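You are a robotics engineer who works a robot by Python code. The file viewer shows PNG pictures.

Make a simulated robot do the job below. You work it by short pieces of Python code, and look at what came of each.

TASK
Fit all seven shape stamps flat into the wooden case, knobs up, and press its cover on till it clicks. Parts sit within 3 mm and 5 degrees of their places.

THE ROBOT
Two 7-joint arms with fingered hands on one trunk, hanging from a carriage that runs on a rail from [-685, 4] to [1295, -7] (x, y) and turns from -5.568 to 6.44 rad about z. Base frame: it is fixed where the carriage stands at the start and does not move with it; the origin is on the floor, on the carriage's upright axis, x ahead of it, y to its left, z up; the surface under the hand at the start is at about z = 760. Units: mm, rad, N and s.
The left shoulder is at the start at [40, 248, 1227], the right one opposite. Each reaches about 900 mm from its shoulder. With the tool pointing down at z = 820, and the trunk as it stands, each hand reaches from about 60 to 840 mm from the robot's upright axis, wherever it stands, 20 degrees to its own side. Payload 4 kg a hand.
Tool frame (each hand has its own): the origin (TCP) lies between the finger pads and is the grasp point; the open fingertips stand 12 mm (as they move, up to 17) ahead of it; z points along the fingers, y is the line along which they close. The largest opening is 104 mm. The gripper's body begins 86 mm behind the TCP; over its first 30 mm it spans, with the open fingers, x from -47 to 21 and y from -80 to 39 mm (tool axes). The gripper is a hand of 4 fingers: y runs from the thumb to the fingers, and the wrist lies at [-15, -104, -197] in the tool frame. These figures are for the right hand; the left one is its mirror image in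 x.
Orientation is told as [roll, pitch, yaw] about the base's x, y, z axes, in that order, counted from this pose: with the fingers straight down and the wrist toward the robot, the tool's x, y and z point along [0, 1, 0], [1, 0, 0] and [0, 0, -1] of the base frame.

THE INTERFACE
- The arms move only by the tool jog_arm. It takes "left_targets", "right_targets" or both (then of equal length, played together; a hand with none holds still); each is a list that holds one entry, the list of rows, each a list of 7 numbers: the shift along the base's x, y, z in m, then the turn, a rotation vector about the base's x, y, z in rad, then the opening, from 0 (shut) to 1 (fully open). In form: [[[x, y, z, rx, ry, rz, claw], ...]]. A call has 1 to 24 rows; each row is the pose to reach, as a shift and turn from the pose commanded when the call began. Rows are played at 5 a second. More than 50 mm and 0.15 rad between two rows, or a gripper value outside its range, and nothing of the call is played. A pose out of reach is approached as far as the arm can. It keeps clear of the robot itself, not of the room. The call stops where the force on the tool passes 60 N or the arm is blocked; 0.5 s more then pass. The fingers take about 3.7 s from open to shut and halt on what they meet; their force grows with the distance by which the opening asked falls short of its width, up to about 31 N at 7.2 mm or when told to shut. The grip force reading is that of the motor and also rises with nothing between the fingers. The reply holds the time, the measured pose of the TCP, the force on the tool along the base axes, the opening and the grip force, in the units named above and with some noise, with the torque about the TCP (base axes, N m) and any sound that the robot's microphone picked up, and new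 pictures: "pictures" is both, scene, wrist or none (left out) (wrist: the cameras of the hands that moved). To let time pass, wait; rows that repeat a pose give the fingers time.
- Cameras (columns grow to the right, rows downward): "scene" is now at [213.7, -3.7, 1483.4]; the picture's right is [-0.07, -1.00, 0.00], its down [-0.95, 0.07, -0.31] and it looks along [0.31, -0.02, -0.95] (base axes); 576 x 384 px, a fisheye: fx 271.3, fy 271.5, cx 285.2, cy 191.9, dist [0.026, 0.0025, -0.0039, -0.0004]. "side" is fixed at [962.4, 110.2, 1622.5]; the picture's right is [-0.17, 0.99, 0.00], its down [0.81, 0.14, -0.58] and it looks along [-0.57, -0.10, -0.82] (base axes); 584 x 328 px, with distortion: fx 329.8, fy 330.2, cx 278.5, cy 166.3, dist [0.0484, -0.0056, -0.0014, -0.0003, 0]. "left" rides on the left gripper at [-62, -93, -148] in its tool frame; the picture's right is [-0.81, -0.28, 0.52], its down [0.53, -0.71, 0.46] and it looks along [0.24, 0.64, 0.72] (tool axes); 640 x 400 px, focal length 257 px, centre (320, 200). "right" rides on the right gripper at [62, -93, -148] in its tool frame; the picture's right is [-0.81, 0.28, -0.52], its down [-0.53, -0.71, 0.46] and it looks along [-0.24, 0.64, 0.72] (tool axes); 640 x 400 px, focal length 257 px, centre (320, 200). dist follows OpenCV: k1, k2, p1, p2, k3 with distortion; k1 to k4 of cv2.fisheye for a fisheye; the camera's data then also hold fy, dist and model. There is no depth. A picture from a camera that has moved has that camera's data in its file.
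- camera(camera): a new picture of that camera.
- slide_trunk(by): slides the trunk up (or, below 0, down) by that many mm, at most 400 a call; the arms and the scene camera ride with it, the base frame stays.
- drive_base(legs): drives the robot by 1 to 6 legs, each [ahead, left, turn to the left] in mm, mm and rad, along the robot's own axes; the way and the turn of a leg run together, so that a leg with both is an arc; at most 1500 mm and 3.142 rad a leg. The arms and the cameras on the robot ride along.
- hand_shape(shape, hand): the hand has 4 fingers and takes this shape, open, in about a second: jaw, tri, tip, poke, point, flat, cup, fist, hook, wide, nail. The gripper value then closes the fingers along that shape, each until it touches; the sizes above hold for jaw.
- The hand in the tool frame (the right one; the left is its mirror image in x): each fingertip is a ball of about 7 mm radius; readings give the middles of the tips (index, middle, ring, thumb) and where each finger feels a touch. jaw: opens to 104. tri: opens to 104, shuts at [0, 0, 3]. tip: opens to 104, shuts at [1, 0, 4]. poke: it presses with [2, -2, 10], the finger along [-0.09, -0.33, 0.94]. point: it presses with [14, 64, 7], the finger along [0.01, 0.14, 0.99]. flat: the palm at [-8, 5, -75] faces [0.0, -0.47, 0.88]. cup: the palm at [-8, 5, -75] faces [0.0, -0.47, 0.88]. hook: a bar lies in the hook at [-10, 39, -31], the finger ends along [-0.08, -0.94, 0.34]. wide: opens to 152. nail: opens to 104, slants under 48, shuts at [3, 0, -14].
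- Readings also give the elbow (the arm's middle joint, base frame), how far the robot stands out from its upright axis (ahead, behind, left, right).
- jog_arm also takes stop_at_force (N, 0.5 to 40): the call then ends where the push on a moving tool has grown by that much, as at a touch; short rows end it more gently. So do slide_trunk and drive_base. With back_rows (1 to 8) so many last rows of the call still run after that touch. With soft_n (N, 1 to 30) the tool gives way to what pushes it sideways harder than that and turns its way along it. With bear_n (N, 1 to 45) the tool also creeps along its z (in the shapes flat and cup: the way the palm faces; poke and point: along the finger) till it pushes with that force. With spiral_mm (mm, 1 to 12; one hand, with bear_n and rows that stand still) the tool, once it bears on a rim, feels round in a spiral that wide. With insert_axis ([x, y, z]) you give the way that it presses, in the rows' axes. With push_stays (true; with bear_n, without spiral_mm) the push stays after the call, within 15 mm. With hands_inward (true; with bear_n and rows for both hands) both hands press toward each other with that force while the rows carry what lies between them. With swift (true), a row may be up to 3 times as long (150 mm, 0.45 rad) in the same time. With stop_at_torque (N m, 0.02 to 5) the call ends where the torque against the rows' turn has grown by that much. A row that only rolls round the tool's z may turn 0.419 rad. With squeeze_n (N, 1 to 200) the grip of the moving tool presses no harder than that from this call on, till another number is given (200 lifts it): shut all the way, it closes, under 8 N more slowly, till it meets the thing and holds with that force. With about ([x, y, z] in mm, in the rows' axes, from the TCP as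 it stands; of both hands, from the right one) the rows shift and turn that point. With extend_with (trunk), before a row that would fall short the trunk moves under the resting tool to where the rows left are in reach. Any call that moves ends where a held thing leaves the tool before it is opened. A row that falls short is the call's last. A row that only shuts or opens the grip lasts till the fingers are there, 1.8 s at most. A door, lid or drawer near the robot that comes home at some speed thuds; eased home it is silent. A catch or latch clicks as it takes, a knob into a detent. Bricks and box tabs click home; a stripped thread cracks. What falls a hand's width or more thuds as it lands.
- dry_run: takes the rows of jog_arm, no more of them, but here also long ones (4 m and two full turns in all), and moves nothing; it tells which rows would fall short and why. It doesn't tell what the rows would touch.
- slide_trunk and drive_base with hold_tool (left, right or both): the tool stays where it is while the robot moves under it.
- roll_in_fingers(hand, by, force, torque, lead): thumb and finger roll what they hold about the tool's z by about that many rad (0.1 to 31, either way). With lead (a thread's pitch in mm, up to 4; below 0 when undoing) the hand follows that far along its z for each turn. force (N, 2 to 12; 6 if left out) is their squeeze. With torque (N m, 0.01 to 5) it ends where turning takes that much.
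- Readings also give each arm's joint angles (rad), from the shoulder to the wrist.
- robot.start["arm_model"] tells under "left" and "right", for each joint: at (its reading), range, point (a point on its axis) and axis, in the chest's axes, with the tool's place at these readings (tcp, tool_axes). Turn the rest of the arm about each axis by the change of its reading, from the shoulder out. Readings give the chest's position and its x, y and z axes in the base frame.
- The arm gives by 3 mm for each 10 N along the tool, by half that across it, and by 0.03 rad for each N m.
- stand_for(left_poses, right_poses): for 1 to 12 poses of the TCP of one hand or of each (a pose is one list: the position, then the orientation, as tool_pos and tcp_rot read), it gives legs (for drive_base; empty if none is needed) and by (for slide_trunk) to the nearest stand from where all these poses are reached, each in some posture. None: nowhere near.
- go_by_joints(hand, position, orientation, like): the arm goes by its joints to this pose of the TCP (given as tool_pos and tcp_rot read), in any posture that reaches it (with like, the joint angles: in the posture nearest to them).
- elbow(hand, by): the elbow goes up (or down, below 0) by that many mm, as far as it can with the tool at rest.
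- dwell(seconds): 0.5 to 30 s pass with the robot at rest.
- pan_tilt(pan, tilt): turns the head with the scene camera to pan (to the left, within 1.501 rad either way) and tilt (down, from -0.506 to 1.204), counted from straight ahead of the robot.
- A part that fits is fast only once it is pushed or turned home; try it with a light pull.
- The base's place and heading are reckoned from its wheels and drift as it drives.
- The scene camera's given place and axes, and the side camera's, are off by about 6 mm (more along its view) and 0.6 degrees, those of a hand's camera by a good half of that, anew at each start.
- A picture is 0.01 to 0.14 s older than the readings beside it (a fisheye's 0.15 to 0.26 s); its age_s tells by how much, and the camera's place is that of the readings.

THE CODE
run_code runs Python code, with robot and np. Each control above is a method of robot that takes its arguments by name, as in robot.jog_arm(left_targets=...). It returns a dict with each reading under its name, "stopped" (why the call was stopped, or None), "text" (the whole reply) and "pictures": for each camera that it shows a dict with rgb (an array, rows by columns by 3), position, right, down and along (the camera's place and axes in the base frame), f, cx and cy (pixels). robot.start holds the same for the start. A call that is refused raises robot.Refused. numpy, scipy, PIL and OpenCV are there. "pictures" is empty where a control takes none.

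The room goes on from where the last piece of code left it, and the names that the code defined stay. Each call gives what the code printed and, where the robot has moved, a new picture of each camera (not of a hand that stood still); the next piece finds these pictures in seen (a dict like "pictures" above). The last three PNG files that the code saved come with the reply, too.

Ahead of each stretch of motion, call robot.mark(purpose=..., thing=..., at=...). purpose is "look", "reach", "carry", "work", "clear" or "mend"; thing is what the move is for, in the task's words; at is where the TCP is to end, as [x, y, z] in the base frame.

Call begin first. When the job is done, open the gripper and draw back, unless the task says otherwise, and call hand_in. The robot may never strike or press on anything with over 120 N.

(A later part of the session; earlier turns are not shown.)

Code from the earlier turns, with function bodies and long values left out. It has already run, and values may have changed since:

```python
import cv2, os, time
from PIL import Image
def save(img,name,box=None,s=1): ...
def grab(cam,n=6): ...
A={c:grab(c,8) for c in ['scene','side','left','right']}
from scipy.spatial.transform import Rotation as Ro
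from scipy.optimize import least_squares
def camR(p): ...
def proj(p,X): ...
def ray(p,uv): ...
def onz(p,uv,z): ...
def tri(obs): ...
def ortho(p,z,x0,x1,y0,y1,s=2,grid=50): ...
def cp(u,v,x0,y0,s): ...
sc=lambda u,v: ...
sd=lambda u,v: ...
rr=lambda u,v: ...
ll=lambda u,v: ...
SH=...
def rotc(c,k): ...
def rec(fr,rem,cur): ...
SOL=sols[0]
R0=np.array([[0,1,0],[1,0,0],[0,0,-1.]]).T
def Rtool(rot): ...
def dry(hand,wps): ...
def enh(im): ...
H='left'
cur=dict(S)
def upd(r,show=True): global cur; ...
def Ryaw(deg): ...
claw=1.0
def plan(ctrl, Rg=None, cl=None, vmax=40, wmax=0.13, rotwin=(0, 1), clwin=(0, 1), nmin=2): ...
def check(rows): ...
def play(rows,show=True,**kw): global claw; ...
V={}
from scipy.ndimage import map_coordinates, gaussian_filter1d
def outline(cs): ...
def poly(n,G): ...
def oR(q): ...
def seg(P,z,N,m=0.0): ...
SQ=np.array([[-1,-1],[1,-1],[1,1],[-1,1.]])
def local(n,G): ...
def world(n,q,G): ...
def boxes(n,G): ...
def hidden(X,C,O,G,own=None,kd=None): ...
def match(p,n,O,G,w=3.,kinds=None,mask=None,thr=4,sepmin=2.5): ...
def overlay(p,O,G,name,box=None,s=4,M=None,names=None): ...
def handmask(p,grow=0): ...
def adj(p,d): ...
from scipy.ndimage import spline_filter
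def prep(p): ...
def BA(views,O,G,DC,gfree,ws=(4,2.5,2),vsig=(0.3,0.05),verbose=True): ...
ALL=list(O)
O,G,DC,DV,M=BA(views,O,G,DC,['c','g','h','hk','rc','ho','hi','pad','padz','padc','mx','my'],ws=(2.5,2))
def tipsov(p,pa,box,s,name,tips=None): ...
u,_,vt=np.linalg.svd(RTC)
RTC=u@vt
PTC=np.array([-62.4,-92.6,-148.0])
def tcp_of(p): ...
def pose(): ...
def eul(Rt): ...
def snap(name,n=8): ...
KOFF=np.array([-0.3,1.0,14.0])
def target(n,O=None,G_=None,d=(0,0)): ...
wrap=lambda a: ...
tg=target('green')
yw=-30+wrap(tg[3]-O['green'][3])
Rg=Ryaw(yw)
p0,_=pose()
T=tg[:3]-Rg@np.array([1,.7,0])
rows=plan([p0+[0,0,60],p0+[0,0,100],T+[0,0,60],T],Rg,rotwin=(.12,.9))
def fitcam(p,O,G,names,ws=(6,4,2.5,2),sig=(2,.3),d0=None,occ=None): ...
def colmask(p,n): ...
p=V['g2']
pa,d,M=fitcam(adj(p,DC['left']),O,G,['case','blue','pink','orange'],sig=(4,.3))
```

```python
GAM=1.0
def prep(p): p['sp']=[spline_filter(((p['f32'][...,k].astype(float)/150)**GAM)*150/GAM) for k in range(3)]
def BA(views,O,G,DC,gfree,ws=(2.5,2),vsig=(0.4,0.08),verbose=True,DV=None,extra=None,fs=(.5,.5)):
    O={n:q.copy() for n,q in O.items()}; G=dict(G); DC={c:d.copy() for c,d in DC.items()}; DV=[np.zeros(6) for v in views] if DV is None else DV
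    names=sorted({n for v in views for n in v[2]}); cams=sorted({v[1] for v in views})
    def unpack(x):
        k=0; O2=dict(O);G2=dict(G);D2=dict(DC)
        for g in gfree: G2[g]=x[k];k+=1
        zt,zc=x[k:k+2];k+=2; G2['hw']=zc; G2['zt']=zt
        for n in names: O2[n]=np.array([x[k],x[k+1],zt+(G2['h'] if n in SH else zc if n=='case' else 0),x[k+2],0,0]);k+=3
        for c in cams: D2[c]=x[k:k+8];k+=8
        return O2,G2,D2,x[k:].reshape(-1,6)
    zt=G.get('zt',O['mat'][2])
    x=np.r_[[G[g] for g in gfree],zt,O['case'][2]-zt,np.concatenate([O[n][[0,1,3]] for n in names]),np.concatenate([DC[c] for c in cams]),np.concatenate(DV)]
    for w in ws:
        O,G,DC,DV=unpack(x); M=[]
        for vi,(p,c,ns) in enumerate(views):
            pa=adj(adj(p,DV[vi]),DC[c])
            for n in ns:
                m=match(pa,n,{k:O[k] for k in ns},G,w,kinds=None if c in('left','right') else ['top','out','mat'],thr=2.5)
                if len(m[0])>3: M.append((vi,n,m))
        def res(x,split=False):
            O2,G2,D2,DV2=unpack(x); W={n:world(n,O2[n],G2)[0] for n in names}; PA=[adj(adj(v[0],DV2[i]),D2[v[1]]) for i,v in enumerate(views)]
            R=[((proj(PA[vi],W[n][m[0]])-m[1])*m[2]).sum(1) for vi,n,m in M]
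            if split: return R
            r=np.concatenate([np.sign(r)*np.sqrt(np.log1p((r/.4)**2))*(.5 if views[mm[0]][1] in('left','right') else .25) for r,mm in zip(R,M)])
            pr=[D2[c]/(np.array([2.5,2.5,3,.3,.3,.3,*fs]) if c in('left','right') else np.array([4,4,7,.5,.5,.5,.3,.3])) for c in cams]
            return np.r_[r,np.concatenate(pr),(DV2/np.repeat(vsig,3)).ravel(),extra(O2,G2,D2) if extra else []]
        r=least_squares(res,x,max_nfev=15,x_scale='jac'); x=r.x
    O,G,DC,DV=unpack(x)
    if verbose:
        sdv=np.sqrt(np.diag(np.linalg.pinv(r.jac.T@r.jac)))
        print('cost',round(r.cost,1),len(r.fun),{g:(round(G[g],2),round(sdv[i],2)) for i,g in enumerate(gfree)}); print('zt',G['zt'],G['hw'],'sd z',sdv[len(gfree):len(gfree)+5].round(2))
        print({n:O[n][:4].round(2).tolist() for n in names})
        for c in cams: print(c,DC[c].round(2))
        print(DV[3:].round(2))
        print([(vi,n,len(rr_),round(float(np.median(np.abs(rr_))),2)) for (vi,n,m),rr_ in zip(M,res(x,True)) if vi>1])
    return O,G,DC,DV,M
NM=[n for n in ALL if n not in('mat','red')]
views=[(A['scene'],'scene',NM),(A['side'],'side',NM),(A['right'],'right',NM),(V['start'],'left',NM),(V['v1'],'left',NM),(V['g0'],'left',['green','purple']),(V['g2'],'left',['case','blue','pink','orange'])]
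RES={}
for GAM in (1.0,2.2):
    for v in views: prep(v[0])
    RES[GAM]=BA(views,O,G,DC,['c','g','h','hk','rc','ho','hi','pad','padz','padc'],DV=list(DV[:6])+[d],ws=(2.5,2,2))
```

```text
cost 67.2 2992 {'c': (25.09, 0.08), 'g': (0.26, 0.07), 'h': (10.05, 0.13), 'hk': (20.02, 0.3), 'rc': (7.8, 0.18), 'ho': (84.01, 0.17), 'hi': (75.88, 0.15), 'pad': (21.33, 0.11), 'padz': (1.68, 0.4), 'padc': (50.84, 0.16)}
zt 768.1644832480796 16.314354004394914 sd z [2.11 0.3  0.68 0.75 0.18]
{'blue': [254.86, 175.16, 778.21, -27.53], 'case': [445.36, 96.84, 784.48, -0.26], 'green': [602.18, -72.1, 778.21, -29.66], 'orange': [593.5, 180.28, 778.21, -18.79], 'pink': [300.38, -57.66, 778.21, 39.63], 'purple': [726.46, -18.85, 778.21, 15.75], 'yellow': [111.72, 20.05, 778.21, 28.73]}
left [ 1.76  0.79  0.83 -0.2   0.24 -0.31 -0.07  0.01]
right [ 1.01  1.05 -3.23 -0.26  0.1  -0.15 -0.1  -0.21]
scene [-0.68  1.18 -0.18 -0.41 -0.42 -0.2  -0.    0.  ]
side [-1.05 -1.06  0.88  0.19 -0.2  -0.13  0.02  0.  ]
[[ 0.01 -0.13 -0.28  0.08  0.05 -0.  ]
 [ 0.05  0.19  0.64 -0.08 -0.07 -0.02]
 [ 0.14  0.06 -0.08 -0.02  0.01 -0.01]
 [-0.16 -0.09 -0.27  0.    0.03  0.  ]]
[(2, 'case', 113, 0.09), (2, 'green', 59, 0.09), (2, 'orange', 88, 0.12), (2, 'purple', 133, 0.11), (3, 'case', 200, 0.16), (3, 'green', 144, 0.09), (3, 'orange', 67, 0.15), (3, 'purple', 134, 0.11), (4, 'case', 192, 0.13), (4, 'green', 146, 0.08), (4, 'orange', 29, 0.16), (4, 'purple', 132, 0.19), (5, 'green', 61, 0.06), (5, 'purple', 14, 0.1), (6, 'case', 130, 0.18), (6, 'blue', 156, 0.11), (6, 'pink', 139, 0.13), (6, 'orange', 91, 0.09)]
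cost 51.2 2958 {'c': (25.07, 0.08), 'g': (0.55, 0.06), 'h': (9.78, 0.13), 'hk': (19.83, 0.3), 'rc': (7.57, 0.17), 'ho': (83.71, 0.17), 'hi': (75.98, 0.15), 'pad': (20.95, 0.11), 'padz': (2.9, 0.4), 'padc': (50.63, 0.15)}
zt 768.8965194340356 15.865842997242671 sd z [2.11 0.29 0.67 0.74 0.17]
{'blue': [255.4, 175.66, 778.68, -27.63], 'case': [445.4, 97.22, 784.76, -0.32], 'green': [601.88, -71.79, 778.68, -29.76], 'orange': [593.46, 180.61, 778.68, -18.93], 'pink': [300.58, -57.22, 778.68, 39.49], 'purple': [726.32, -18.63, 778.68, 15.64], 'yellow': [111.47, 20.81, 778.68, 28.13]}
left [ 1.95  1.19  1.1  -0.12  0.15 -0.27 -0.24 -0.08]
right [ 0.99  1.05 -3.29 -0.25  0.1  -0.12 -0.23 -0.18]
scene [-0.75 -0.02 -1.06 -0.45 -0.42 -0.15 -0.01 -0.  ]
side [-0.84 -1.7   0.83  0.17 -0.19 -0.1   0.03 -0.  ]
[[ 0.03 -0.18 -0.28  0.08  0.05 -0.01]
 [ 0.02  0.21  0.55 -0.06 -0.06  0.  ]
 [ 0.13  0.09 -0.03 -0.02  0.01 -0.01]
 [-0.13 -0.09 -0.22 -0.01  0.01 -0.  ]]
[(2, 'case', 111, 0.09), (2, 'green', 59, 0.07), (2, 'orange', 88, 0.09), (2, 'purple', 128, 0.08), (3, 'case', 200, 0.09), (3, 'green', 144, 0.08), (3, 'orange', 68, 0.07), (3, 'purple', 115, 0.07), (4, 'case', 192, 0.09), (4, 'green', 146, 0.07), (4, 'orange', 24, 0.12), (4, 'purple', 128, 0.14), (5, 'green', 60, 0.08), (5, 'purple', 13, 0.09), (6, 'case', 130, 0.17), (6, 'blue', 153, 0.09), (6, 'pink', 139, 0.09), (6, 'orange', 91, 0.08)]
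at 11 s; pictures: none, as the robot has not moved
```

```python
O,G,DC,DV,M=RES[2.2]
G.update(c=25.,h=10.,hk=20.)
ex=lambda O2,G2,D2:[((V['g1']['Rt'].T@(O2['green'][:3]-V['g1']['tcp']))[2]-11.5)/.5]
O,G,DC,DV,M=BA(views,O,G,DC,['g','rc','ho','hi','pad','padz','padc'],DV=list(DV),ws=(2,2),extra=ex,fs=(.2,.2))
O_start={n:q.copy() for n,q in O.items()}
def rpy(R):
    yw=np.degrees(np.arctan2(R[1,0]-R[0,1],R[0,0]+R[1,1])); rv=np.degrees(Ro.from_matrix(R@Ro.from_euler('z',-yw,degrees=True).as_matrix()).as_rotvec()); return np.array([yw,rv[0],rv[1]])
def fitobj(pa,n,q0,occ,sig,ws=(6,4,2.5,2,1.5),qprior=None,mask=None,verbose=True,col=True):
    q=q0.copy(); qp=q0 if qprior is None else qprior; sig=np.array(sig,float)
    cm=colmask(pa,n) if (n in SH and col) else None
    for w in ws:
        m=match(pa,n,{**occ,n:q},G,w,mask=mask,thr=2.5)
        if cm is not None and len(m[0]):
            kd=world(n,q,G)[2][m[0]]; u=(m[1]-m[2]*2).round().astype(int)
            k=cm[np.clip(u[:,1],0,399),np.clip(u[:,0],0,639)]|(kd=='cap'); m=tuple(a[k] for a in m)
        raw=lambda q:((proj(pa,world(n,q,G)[0][m[0]])-m[1])*m[2]).sum(1)
        def rs(q):
            r=raw(q); return np.r_[.7*np.sign(r)*np.sqrt(np.log1p((r/(w/5))**2)),(q-qp)/sig]
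        s=least_squares(rs,q); q=s.x
    sdv=np.sqrt(np.diag(np.linalg.inv(s.jac.T@s.jac)))
    if verbose: print(n,q.round(2),'sd',sdv.round(2),'n',len(m[0]),'med',round(float(np.median(np.abs(raw(q)))),2))
    return q,m
def incase(n,q):
    t=target(n); d=oR(O['case']).T@(q[:3]-t[:3]); sym={'pink':180,'yellow':90,'red':90}.get(n,360)
    return np.r_[d,(q[3]-t[3]+sym/2)%sym-sym/2,q[4:]]
p=V['g2']; pa,d,Mc=fitcam(adj(p,DC['left']),O,G,['case','blue','pink','orange'],ws=(2.5,2),sig=(1,.2))
q0=np.r_[p['tcp']+p['Rt']@[-.8,0,11.5],-98,0,0]
hm=np.zeros((400,640),np.uint8)
cv2.fillPoly(hm,[np.array([(0,140),(80,170),(100,155),(240,126),(268,138),(300,168),(314,180),(334,205),(345,232),(338,244),(333,240),(326,228),(308,234),(308,250),(332,250),(341,260),(341,276),(310,286),(290,296),(275,290),(222,260),(150,340),(135,400),(0,400)])],255)
HM=hm
q,m=fitobj(pa,'green',q0,{},[1.5,1.5,1.5,10,3,3],mask=HM)
print('in tool',(p['Rt'].T@(q[:3]-p['tcp'])).round(2),'in case',incase('green',q).round(2))
overlay(pa,{'green':q,'case':O['case']},G,'a.png',(250,170,420,320),7,M=[m,Mc['case']]);
```

```text
cost 56.6 2966 {'g': (0.56, 0.05), 'rc': (7.4, 0.1), 'ho': (83.6, 0.13), 'hi': (75.87, 0.12), 'pad': (20.93, 0.11), 'padz': (2.87, 0.4), 'padc': (50.56, 0.14)}
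zt 772.6051924960308 15.987197186648451 sd z [0.48 0.27 0.58 0.72 0.17]
{'blue': [255.74, 175.85, 782.61, -27.67], 'case': [445.4, 97.38, 788.59, -0.34], 'green': [601.6, -71.4, 782.61, -29.78], 'orange': [593.29, 180.51, 782.61, -18.96], 'pink': [300.76, -56.66, 782.61, 39.43], 'purple': [725.82, -18.39, 782.61, 15.61], 'yellow': [112.11, 21.34, 782.61, 28.09]}
left [ 0.09 -0.25 -1.75 -0.11  0.15 -0.25 -0.12 -0.02]
right [ 2.07 -0.   -6.17 -0.2   0.11 -0.07 -0.05 -0.14]
scene [-0.91 -0.43 -3.05 -0.4  -0.44 -0.11 -0.04 -0.  ]
side [-0.91 -2.35 -0.15  0.25 -0.17 -0.07  0.01 -0.  ]
[[ 0.09 -0.24 -0.27  0.1   0.07 -0.01]
 [ 0.01  0.19  0.54 -0.06 -0.06 -0.  ]
 [ 0.07  0.22 -0.07 -0.04  0.01 -0.01]
 [-0.18 -0.16 -0.24 -0.    0.    0.  ]]
[(2, 'case', 112, 0.08), (2, 'green', 59, 0.1), (2, 'orange', 89, 0.09), (2, 'purple', 128, 0.09), (3, 'case', 200, 0.09), (3, 'green', 144, 0.09), (3, 'orange', 68, 0.07), (3, 'purple', 115, 0.07), (4, 'case', 192, 0.09), (4, 'green', 146, 0.08), (4, 'orange', 24, 0.11), (4, 'purple', 134, 0.19), (5, 'green', 61, 0.1), (5, 'purple', 13, 0.08), (6, 'case', 129, 0.17), (6, 'blue', 152, 0.1), (6, 'pink', 139, 0.07), (6, 'orange', 91, 0.08)]
cam [-0.28 -0.17 -0.25 -0.    0.02 -0.  ] [('case', 127, 0.17), ('blue', 151, 0.1), ('pink', 139, 0.07), ('orange', 91, 0.07)]
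green [403.64 160.72 805.76 -98.66   5.19  -0.37] sd [0.09 0.23 0.42 0.18 0.33 0.28] n 87 med 0.1
in tool [-2.97  0.45 11.29] in case [-4.64  0.59 17.17 -8.32  5.19 -0.37]
at 11 s; pictures: a.png
```

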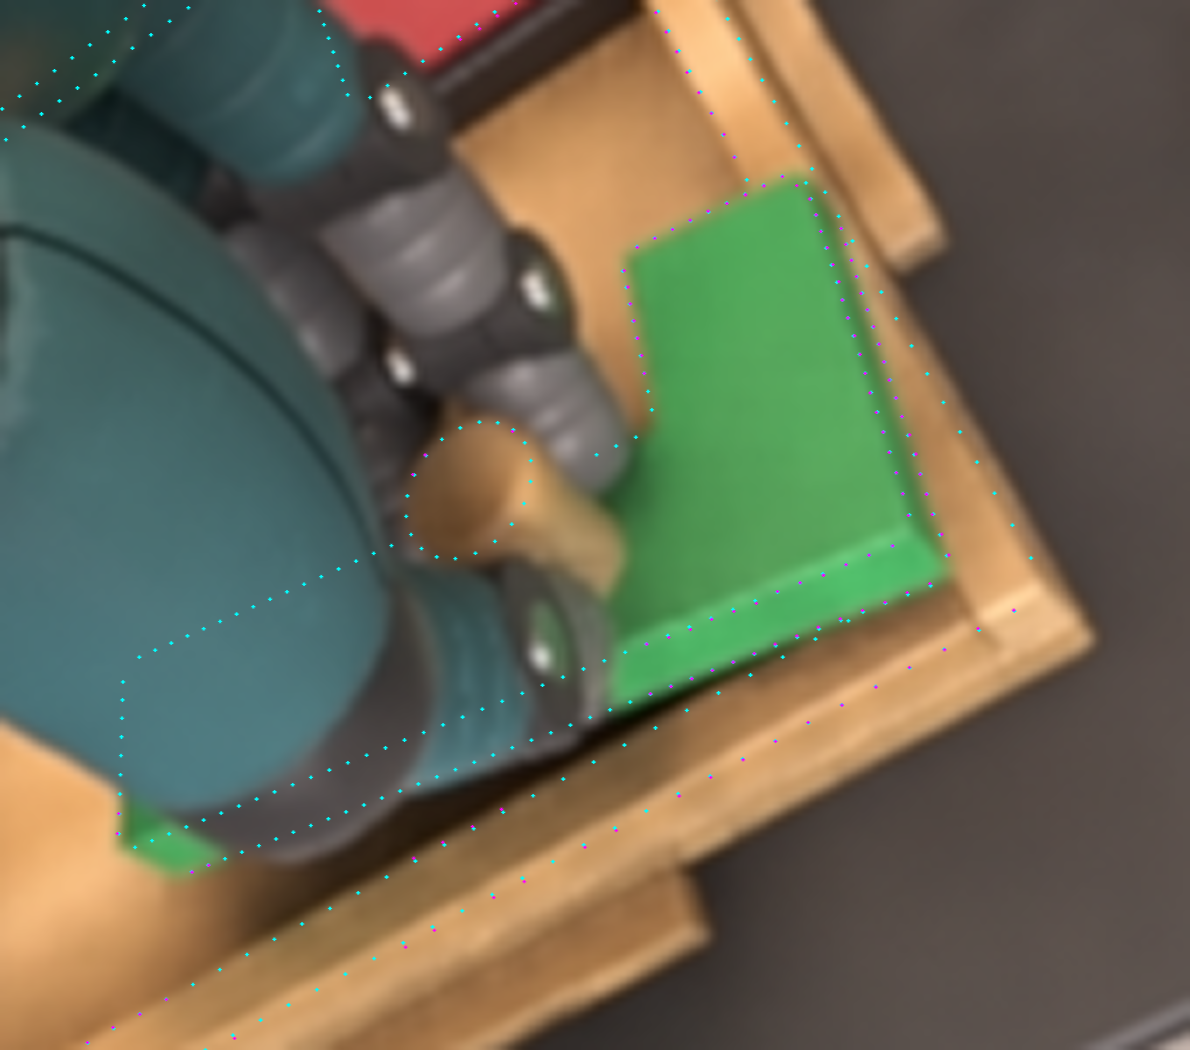

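```python
import inspect
def match(p,n,O,G,w=3.,kinds=None,mask=None,thr=3,sepmin=2.5):
    q=O[n]; X,T,kd,ids=world(n,q,G); C=p['position']; up=oR(q)[:,2]
    uv=proj(p,X); t=proj(p,X+T*.5)-uv; t/=np.linalg.norm(t,axis=1)[:,None]; nr=np.c_[-t[:,1],t[:,0]]
    out=np.cross(T,up); nr*=np.sign(((proj(p,X+out*.5)-uv)*nr).sum(1))[:,None]
    facing=((C-X)*out).sum(1)>0
    hgt,wid=p['rgb'].shape[:2]
    ok=((X-C)@p['along']>30)&(uv[:,0]>4)&(uv[:,0]<wid-5)&(uv[:,1]>4)&(uv[:,1]<hgt-5)&~hidden(X,C,O,G,n,kd)
    sep=np.abs(((proj(p,X-up*G['h'])-uv)*nr).sum(1))
    ok&=~((kd=='bot')&(~facing|(sep<sepmin)))&~(((kd=='top')|(kd=='out'))&facing&(sep<sepmin)&(sep>.4))&~((kd=='cap')&facing)&~((kd=='cbot')&~facing)
    if kinds: ok&=np.isin(kd,kinds)
    if mask is None: mask=p.get('mask')
    if mask is not None: ok&=mask[np.clip(uv[:,1].round().astype(int),0,hgt-1),np.clip(uv[:,0].round().astype(int),0,wid-1)]==0
    idx=np.where(ok)[0]
    if len(idx)==0: return idx,np.zeros((0,2)),np.zeros((0,2))
    s=np.arange(-w-2,w+2.01,.2); pts=uv[idx,None]+nr[idx,None]*s[None,:,None]
    I=np.stack([map_coordinates(p['sp'][k],[pts[...,1],pts[...,0]],prefilter=False,mode='nearest') for k in range(3)],-1)
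    D=gaussian_filter1d(I,2,axis=1,order=1)/.2; g=np.linalg.norm(D,axis=2); lum=D.sum(2)
    k_=kd[idx][:,None]; fc=facing[idx][:,None]
    g=np.where(((k_=='out')&~fc&(lum>0))|((k_=='cbot')&(lum>0))|((k_=='mat')&(lum<0)),0,g)
    th=thr*np.sqrt(np.clip(I.mean((1,2)),3,200)/68)[:,None]
    pk=np.zeros_like(g,bool); pk[:,1:-1]=(g[:,1:-1]>g[:,:-2])&(g[:,1:-1]>=g[:,2:]); pk&=(np.abs(s)<=w)&(g>th)
    sc_=np.where(pk,np.sqrt(g)*np.exp(-.5*(s/(w*.7))**2),0); j=np.clip(sc_.argmax(1),1,len(s)-2); good=sc_.max(1)>0
    r=np.arange(len(idx)); a,b,c=g[r,j-1],g[r,j],g[r,j+1]; off=s[j]+.2*np.clip(.5*(a-c)/(a-2*b+c-1e-9),-1,1)
    return idx[good],(uv[idx]+nr[idx]*off[:,None])[good],nr[idx][good]
_local=local
def local(n,G):
    X,T,kd,ids=_local(n,G)
    if n=='case':
        a,b,c=seg(SQ*G['ho'],-G['hw'],[40]*4); k=np.tile(np.abs(np.arange(40)-19.5)>10.5,4)
        X=np.vstack([X,a[k]]);T=np.vstack([T,b[k]]);kd=np.concatenate([kd,['cbot']*k.sum()]);ids=np.r_[ids,c[k]]
    return X,T,kd,ids
def edgestat(pa,n,q,m):
    X,T,kd,ids=world(n,q,G); r=-((proj(pa,X[m[0]])-m[1])*m[2]).sum(1)
    print(n,[(k,int(i),int(s.sum()),round(float(np.median(r[s])),2)) for k,i in sorted(set(zip(kd[m[0]].tolist(),ids[m[0]]))) for s in [(kd[m[0]]==k)&(ids[m[0]]==i)]])
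O,G,DC,DV,M=BA(views,O,G,DC,['g','rc','ho','hi','pad','padz','padc','h'],DV=list(DV),ws=(2,2),extra=ex,fs=(.2,.2))
O_start={n:q.copy() for n,q in O.items()}
p=V['g2']; pa,d,Mc=fitcam(adj(p,DC['left']),O,G,['case','blue','pink','orange'],ws=(2.5,2),sig=(1,.2))
edgestat(pa,'case',O['case'],Mc['case']); edgestat(pa,'blue',O['blue'],Mc['blue'])
q,m=fitobj(pa,'green',q,{},[1.5,1.5,1.5,10,3,3],mask=HM,qprior=q0,ws=(3,2.5,2,1.5)); edgestat(pa,'green',q,m)
print('in tool',(p['Rt'].T@(q[:3]-p['tcp'])).round(2),'in case',incase('green',q).round(2))
overlay(pa,{'green':q,'case':O['case']},G,'a.png',(250,170,420,320),7,M=[m,Mc['case']]);
B={c:grab(c,6) for c in['scene','side']}
Image.fromarray(np.hstack([overlay(adj(B['scene'],DC['scene']),{'green':q},G,None,(200,175,260,235),12),overlay(adj(B['side'],DC['side']),{'green':q},G,None,(295,155,355,215),12)])).save('b.png')
```

```text
cost 73.1 3042 {'g': (0.55, 0.05), 'rc': (7.43, 0.1), 'ho': (83.53, 0.13), 'hi': (75.82, 0.12), 'pad': (20.89, 0.11), 'padz': (2.9, 0.4), 'padc': (50.5, 0.13), 'h': (9.77, 0.13)}
zt 772.8331346225619 15.99591484656627 sd z [0.5  0.28 0.58 0.72 0.17]
{'blue': [255.86, 175.82, 782.61, -27.66], 'case': [445.39, 97.47, 788.83, -0.33], 'green': [601.58, -71.24, 782.61, -29.78], 'orange': [593.27, 180.58, 782.61, -18.95], 'pink': [300.92, -56.67, 782.61, 39.45], 'purple': [725.82, -18.24, 782.61, 15.6], 'yellow': [112.27, 21.31, 782.61, 28.11]}
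left [ 0.   -0.17 -1.78 -0.11  0.15 -0.25 -0.11 -0.  ]
right [ 1.61 -0.21 -6.26 -0.21  0.14 -0.07 -0.05 -0.15]
scene [-0.9  -0.59 -2.87 -0.4  -0.45 -0.13 -0.03  0.  ]
side [-0.78 -2.45 -0.04  0.24 -0.18 -0.09  0.02 -0.  ]
[[ 0.11 -0.27 -0.27  0.1   0.07 -0.01]
 [ 0.01  0.19  0.54 -0.06 -0.06 -0.  ]
 [ 0.07  0.25 -0.07 -0.05  0.   -0.  ]
 [-0.19 -0.18 -0.23  0.   -0.   -0.01]]
[(2, 'case', 127, 0.09), (2, 'green', 59, 0.12), (2, 'orange', 89, 0.09), (2, 'purple', 133, 0.09), (3, 'case', 219, 0.09), (3, 'green', 144, 0.08), (3, 'orange', 68, 0.06), (3, 'purple', 115, 0.07), (4, 'case', 192, 0.09), (4, 'green', 146, 0.07), (4, 'orange', 26, 0.15), (4, 'purple', 132, 0.14), (5, 'green', 60, 0.09), (5, 'purple', 13, 0.09), (6, 'case', 166, 0.21), (6, 'blue', 153, 0.09), (6, 'pink', 139, 0.09), (6, 'orange', 91, 0.09)]
cam [-0.3  -0.18 -0.24  0.    0.02 -0.01] [('case', 166, 0.2), ('blue', 153, 0.08), ('pink', 139, 0.09), ('orange', 91, 0.08)]
case [('cbot', 2, 18, 1.02), ('cbot', 3, 18, -1.26), ('in', 1, 13, -0.19), ('in', 2, 14, -0.25), ('in', 3, 10, -0.4), ('out', 0, 11, -0.02), ('out', 1, 18, 0.01), ('out', 2, 36, -0.12), ('pad', 0, 9, 0.22), ('pad', 2, 7, 0.73), ('pad', 3, 12, 0.04)]
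blue [('bot', 2, 19, -0.07), ('bot', 3, 4, 0.07), ('bot', 4, 9, -0.05), ('bot', 6, 8, -0.02), ('cap', 0, 11, 0.08), ('top', 0, 30, -0.03), ('top', 1, 9, -0.01), ('top', 2, 19, -0.01), ('top', 3, 9, -0.5), ('top', 4, 9, 0.06), ('top', 5, 9, -0.16), ('top', 6, 9, -0.02), ('top', 7, 8, 0.05)]
green [403.73 160.82 805.92 -98.67   5.34  -0.28] sd [0.09 0.22 0.4  0.17 0.32 0.27] n 89 med 0.1
green [('bot', 0, 19, -0.03), ('bot', 5, 16, -0.03), ('cap', 0, 4, -0.05), ('top', 0, 19, -0.05), ('top', 1, 9, -0.04), ('top', 2, 7, -0.11), ('top', 4, 2, 0.15), ('top', 5, 13, -0.01)]
in tool [-2.88  0.35 11.13] in case [-4.52  0.61 17.09 -8.34  5.34 -0.28]
at 11 s; pictures: a.png, b.png
```

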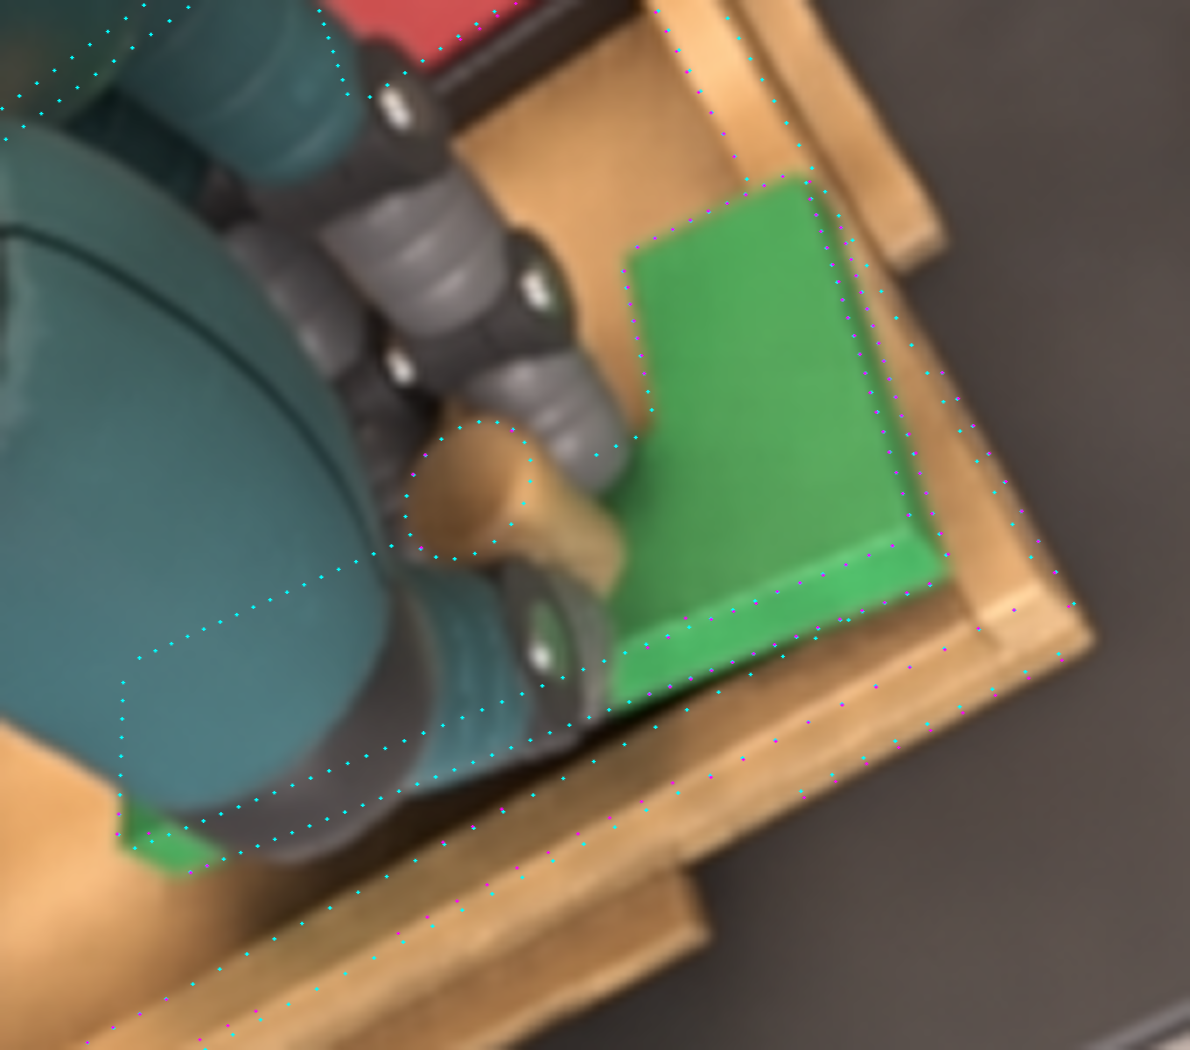

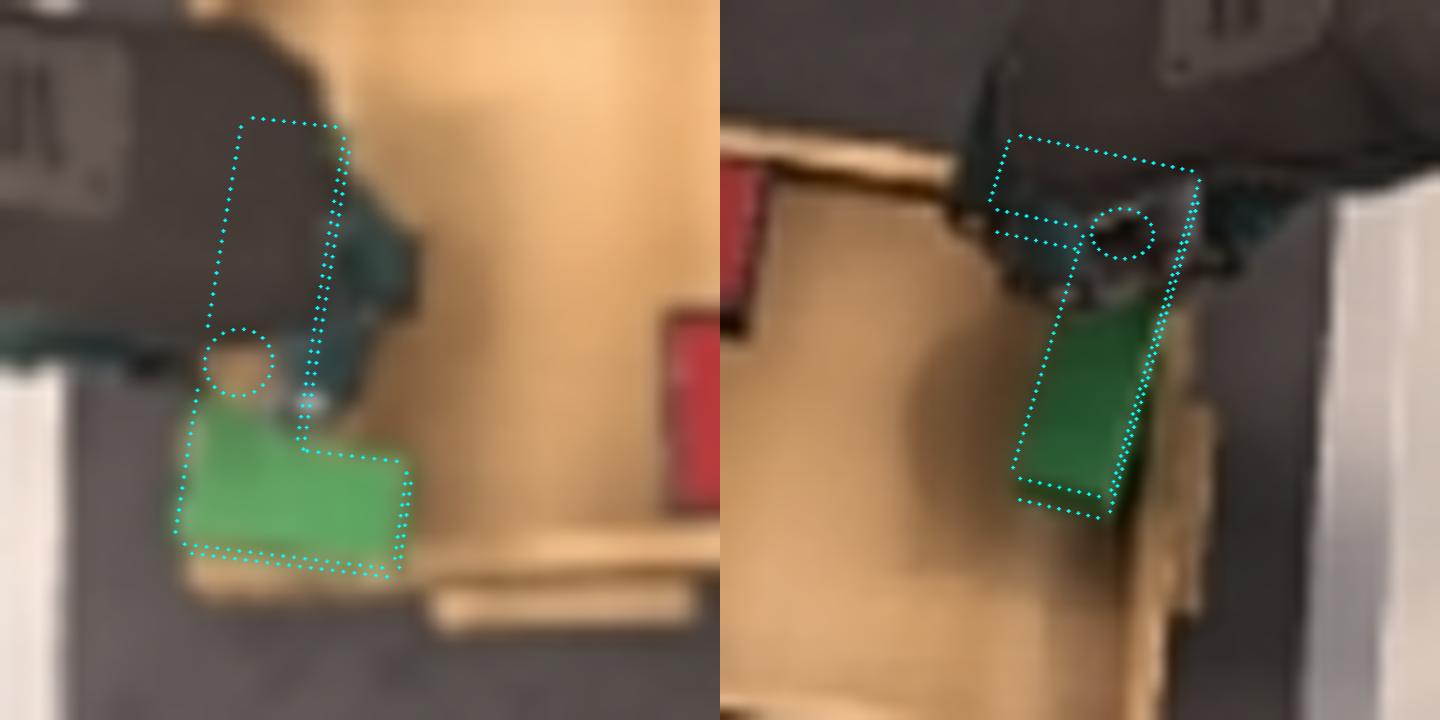

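```python
Rc=oR(O['case'])
for u in [(294,740),(305,885)]:
    dd=Rc.T@ray(pa,cp(*u,140,30,3))[0]; c0=Rc.T@(pa['position']-O['case'][:3]); print('floor',c0+dd*(G['hi']-c0[0])/dd[0])
for u in [(470,335),(620,240)]:
    dd=Rc.T@ray(pa,cp(*u,250,170,7))[0]; c0=Rc.T@(pa['position']-O['case'][:3]); print('floor',c0+dd*(-25.5-c0[1])/dd[1])
local=_local
def goal(n,dx,dy,dz,q,dyaw=0):
    t=target(n); t[:3]+=oR(O['case'])@[dx,dy,dz]; t[3]=q[3]-incase(n,q)[3]+dyaw; return t
def row_for(p,q,qg,cl=None,tilt=1.0):
    # row that takes the held thing from pose q to pose qg
    qg=qg.copy(); qg[4:]=q[4:]*(1-tilt)+qg[4:]*tilt
    dR=oR(qg)@oR(q).T; sh=qg[:3]+dR@(p['tcp']-q[:3])-p['tcp']
    return [float(x) for x in (*(sh/1000),*Ro.from_matrix(dR).as_rotvec(),claw if cl is None else cl)]
r1=row_for(p,q,goal('green',1.5,-1.5,15,q))
rows=[[x*.5 for x in r1[:6]]+[0.],r1]+[row_for(p,q,goal('green',1.5,-1.5,z,q)) for z in (12,9.5,7,4.5)]
print(np.array(rows).round(4))
if check(rows):
    play(rows,stop_at_force=3)
    p=snap('g3'); p['mask']=HM|cv2.dilate(colmask(p,'green').astype(np.uint8)*255,np.ones((5,5),np.uint8))
    pa,d,Mc=fitcam(adj(p,DC['left']),O,G,['case','blue','pink','orange'],ws=(3,2.5,2),sig=(1,.2))
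    def carry(q,p_old,p_new):
        dR=p_new['Rt']@p_old['Rt'].T; return np.r_[p_new['tcp']+dR@(q[:3]-p_old['tcp']),rpy(dR@oR(q))]
    q0=carry(q,V['g2'],p); print('predicted',incase('green',q0).round(2))
    q,m=fitobj(pa,'green',q0,{'case':O['case']},[1,1,.7,3,2,2],mask=HM,ws=(3,2.5,2,1.5)); edgestat(pa,'green',q,m)
    print('in tool',(p['Rt'].T@(q[:3]-p['tcp'])).round(2),'in case',incase('green',q).round(2))
    overlay(pa,{'green':q,'case':O['case']},G,'a.png',(220,130,420,340),5.5,M=[m,Mc['case']]);
```

```text
floor [ 75.81900309  17.11102356 -10.7032681 ]
floor [ 75.81900309  66.63009554 -10.35471663]
floor [-14.28329596 -25.5        -52.25288204]
floor [-44.99903639 -25.5        -52.34258058]
[[ 0.0029 -0.0003 -0.0011 -0.0467 -0.0009  0.0727  0.    ]
 [ 0.0058 -0.0007 -0.0022 -0.0934 -0.0019  0.1454  0.    ]
 [ 0.0058 -0.0007 -0.0052 -0.0934 -0.0019  0.1454  0.    ]
 [ 0.0058 -0.0007 -0.0077 -0.0934 -0.0019  0.1454  0.    ]
 [ 0.0058 -0.0007 -0.0102 -0.0934 -0.0019  0.1454  0.    ]
 [ 0.0058 -0.0007 -0.0127 -0.0934 -0.0019  0.1454  0.    ]]
DRY: every row is in reach
time_s: 13.1
left_tool_pos: [412.4, 160.8, 804.1]
left_tcp_rot: [-0.005, -0.086, -1.438]
left_wrist_force: [-1.1, 0.3, -0.4]
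left_wrist_torque: [0.02, -0.02, -0.01]
left_opening: 7.1
left_gripper_force: 11.9
left_shape: tri
left_fingertips: [[-8.9, 9.2, 4.4], [8.9, 6.7, 3.7], [25.0, -4.5, -65.7], [-0.2, -10.7, 2.0]]
left_touch: [[-8.0, 6.9, 4.2], [4.3, 5.0, 2.5], -, [-2.0, -6.9, 3.7]]
left_joint angles: [0.279, 0.873, -0.663, 1.908, 1.412, -1.054, -0.918]
left_elbow: [124.2, 483.6, 1018.3]
left joints allow a turn about the tool's z of: [2.793, -2.793]
robot x, y, heading: [-2.1, -0.6, 0.001]
stands out: [586.0, 94.0, 568.0, 324.0]
chest position: [0.3, 0.5, 1227.3]
g3 tcp [413.97 159.8  805.24] rot [ -0.35  -4.99 -82.4 ]
cam [ 1.15  0.2  -0.53 -0.01  0.04  0.04] [('case', 174, 0.19), ('blue', 116, 0.11), ('pink', 139, 0.1), ('orange', 100, 0.1)]
predicted [ 2.98 -2.06  5.37 -0.15  0.22  0.03]
green [410.52 158.78 793.45 -89.05   0.47  -0.83] sd [0.13 0.28 0.39 0.27 0.35 0.34] n 68 med 0.1
green [('bot', 0, 8, 0.2), ('bot', 5, 9, -0.1), ('cap', 0, 3, -0.16), ('top', 0, 19, -0.06), ('top', 1, 9, -0.05), ('top', 2, 4, 0.04), ('top', 4, 2, -0.01), ('top', 5, 14, -0.02)]
in tool [-3.48 -0.47 11.81] in case [ 2.28 -1.4   4.62  1.28  0.47 -0.83]
at 13 s; pictures: scene, left, side, a.png
```

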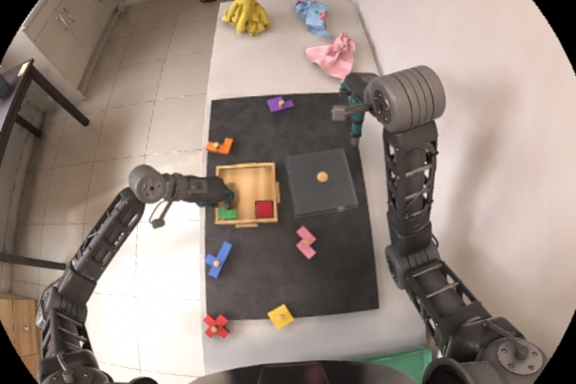

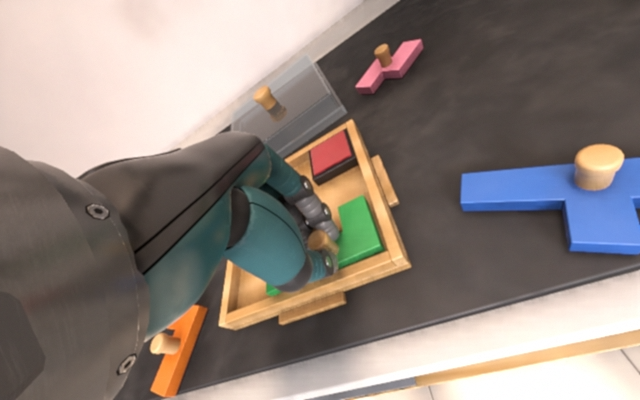

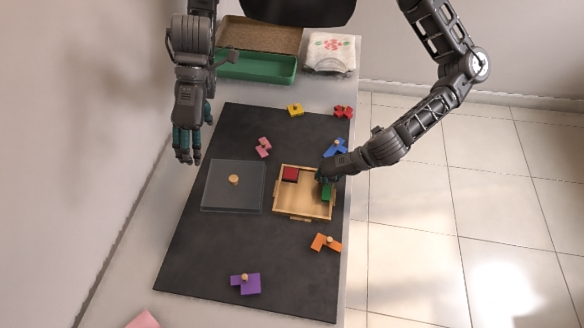

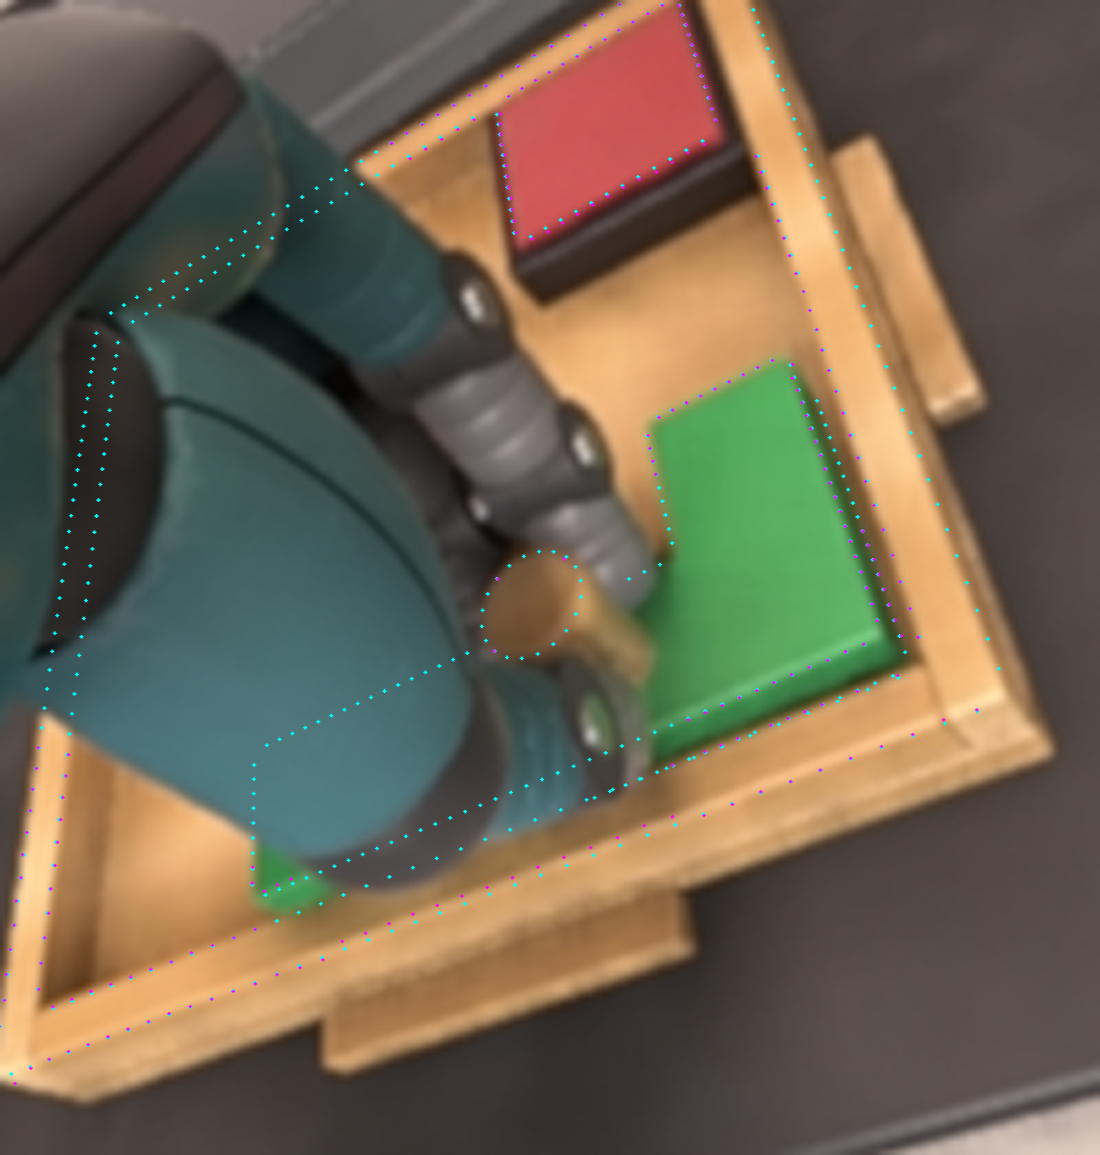

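```python
def chroma(p):
    f=p['f32']+5; return f/f.sum(2,keepdims=True)
a=np.clip((chroma(V['g2'])[...,1]-.3)*1200,0,255); b=np.clip((chroma(V['g3'])[...,1]-.3)*1200,0,255)
save(np.stack([a,b,b],-1).astype(np.uint8),'a.png',(255,185,400,305),8)
Image.fromarray(np.hstack([cv2.resize(V[k]['rgb'][185:305,255:400],None,fx=6,fy=6,interpolation=cv2.INTER_CUBIC) for k in('g2','g3')])).save('b.png')
```

```text
at 13 s; pictures: a.png, b.png
```

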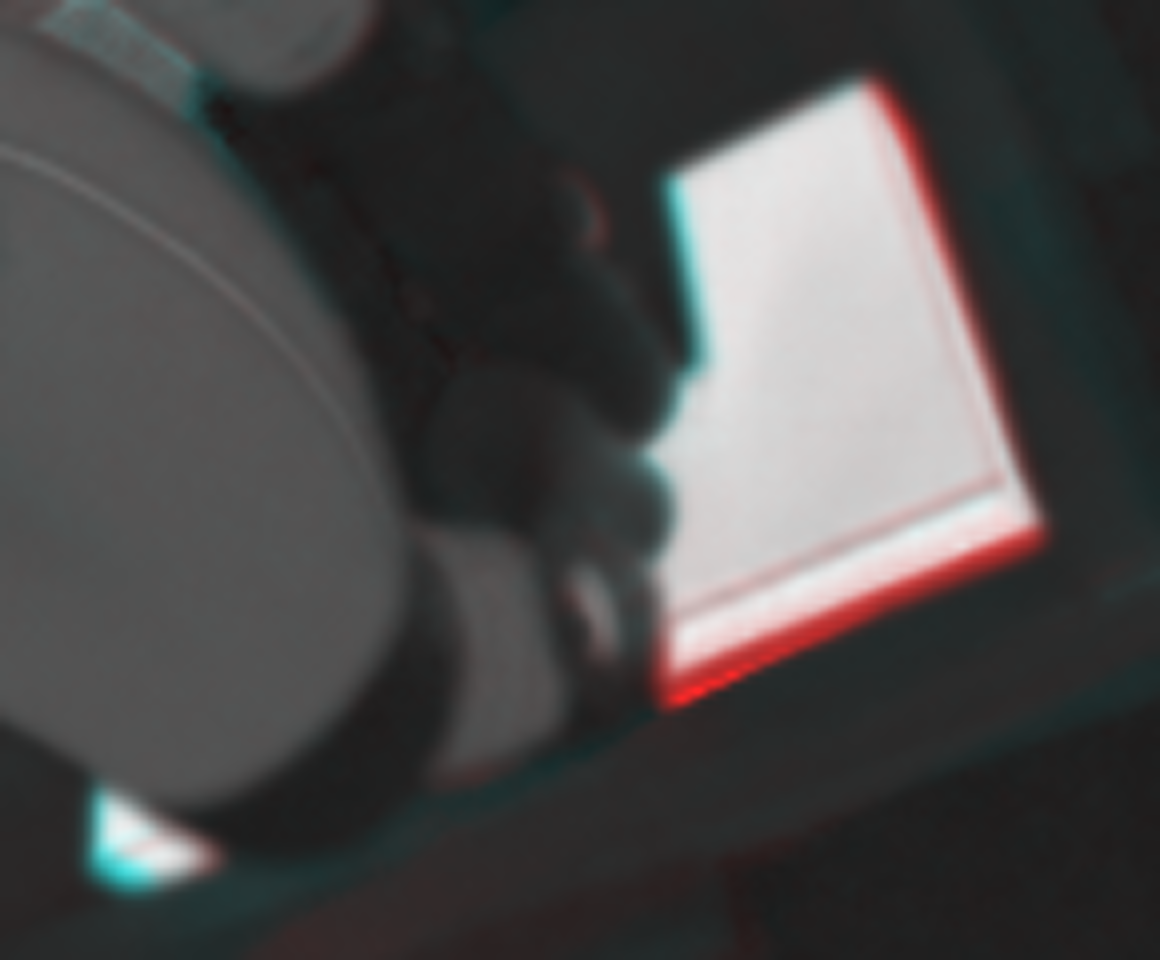

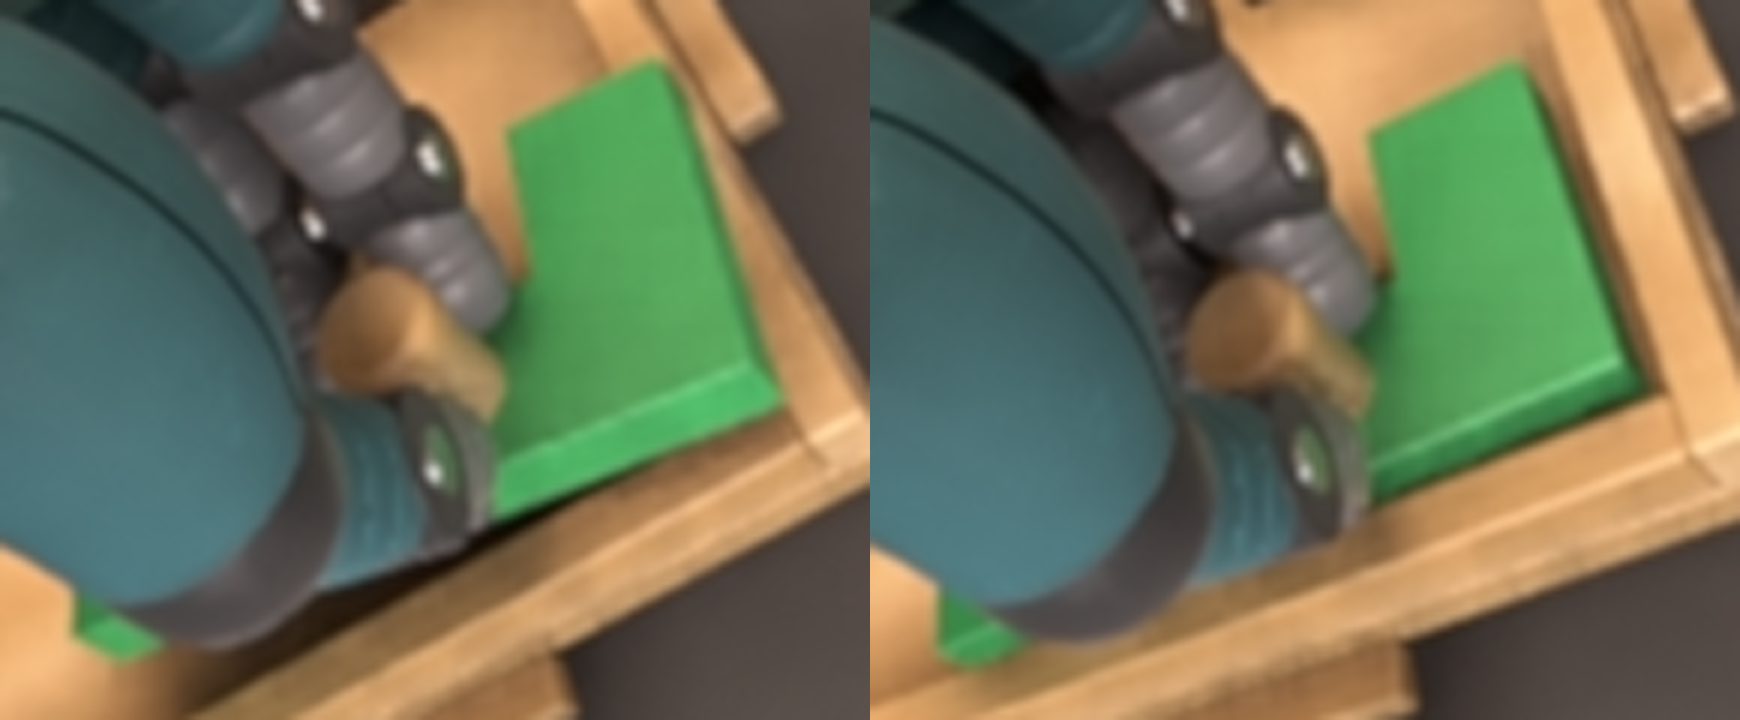

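```python
def measure(name,n,qold,pold,refs,occ=(),sig=(1,1,.7,3,2,2),ws=(3,2.5,2,1.5),held=True,box=(220,130,420,340),s=5.5,csig=(1,.2),cws=(3,2.5,2)):
    p=snap(name); base=HM if held else handmask(p)
    p['mask']=base|cv2.dilate(colmask(p,n).astype(np.uint8)*255,np.ones((5,5),np.uint8))
    pa,d,Mc=fitcam(adj(p,DC['left']),O,G,refs,ws=cws,sig=csig); p['pa']=pa
    p['tcp']=p['tcp']+(pa['position']-adj(p,DC['left'])['position'])
    q0=carry(qold,pold,p) if held else qold; print('predicted',incase(n,q0).round(2))
    oc={k:O[k] for k in ['case',*occ]}
    q,m=fitobj(pa,n,q0,oc,sig,mask=base,ws=ws); edgestat(pa,n,q,m)
    print('in tool',(p['Rt'].T@(q[:3]-p['tcp'])).round(2),'IN CASE',incase(n,q).round(2))
    overlay(pa,{**oc,n:q},G,'a.png',box,s,M=[m]+[Mc[k] for k in oc if k in Mc])
    return p,q
rows=[row_for(p,q,goal('green',x,y,z,q)) for x,y,z in [(.8,-.3,3),(-.6,.7,1.5),(-.9,.9,.3),(-.9,.9,-.9)]]
play(rows,stop_at_force=4)
p,q=measure('g4','green',q,p,['case','blue','pink','orange'])
```

```text
time_s: 14.6
left_tool_pos: [410.6, 161.9, 801.6]
left_tcp_rot: [-0.017, -0.092, -1.455]
left_wrist_force: [0.3, -0.8, 0.6]
left_wrist_torque: [-0.02, 0.03, -0.01]
left_opening: 7.5
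left_gripper_force: 11.5
left_shape: tri
left_fingertips: [[-10.5, 9.7, 4.0], [8.0, 7.3, 0.9], [25.0, -4.5, -65.7], [-0.9, -11.3, 2.1]]
left_touch: [[-7.4, 7.2, 5.4], [4.0, 4.1, 1.4], -, [-1.8, -5.4, 4.0]]
left_joint angles: [0.278, 0.873, -0.661, 1.892, 1.442, -1.065, -0.953]
left_elbow: [125.9, 485.3, 1018.3]
left joints allow a turn about the tool's z of: [2.793, -2.967]
robot x, y, heading: [-2.1, -0.6, 0.001]
stands out: [586.0, 94.0, 568.0, 324.0]
chest position: [0.4, 0.5, 1227.3]
stopped in row 4 (left hand): the force on the tool changed by as much as was asked; the commanded pose now lies on the row's line, as far along as the tool got
g4 tcp [410.52 162.81 801.93] rot [ -1.01  -5.31 -83.36]
cam [-0.45  0.23  0.07  0.05 -0.01  0.02] [('case', 155, 0.21), ('blue', 130, 0.1), ('pink', 139, 0.11), ('orange', 75, 0.07)]
predicted [-0.83  1.64  1.43  0.25  0.06 -0.22]
green [407.51 162.34 790.9  -89.67  -2.93  -1.25] sd [0.24 0.3  0.44 0.24 0.37 0.38] n 40 med 0.06
green [('cap', 0, 7, 0.05), ('top', 1, 9, 0.04), ('top', 2, 5, -0.09), ('top', 4, 3, 0.1), ('top', 5, 16, 0.02)]
in tool [-3.36 -0.9  11.13] IN CASE [-0.75  2.15  2.08  0.66 -2.93 -1.25]
at 15 s; pictures: scene, side, a.png
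```

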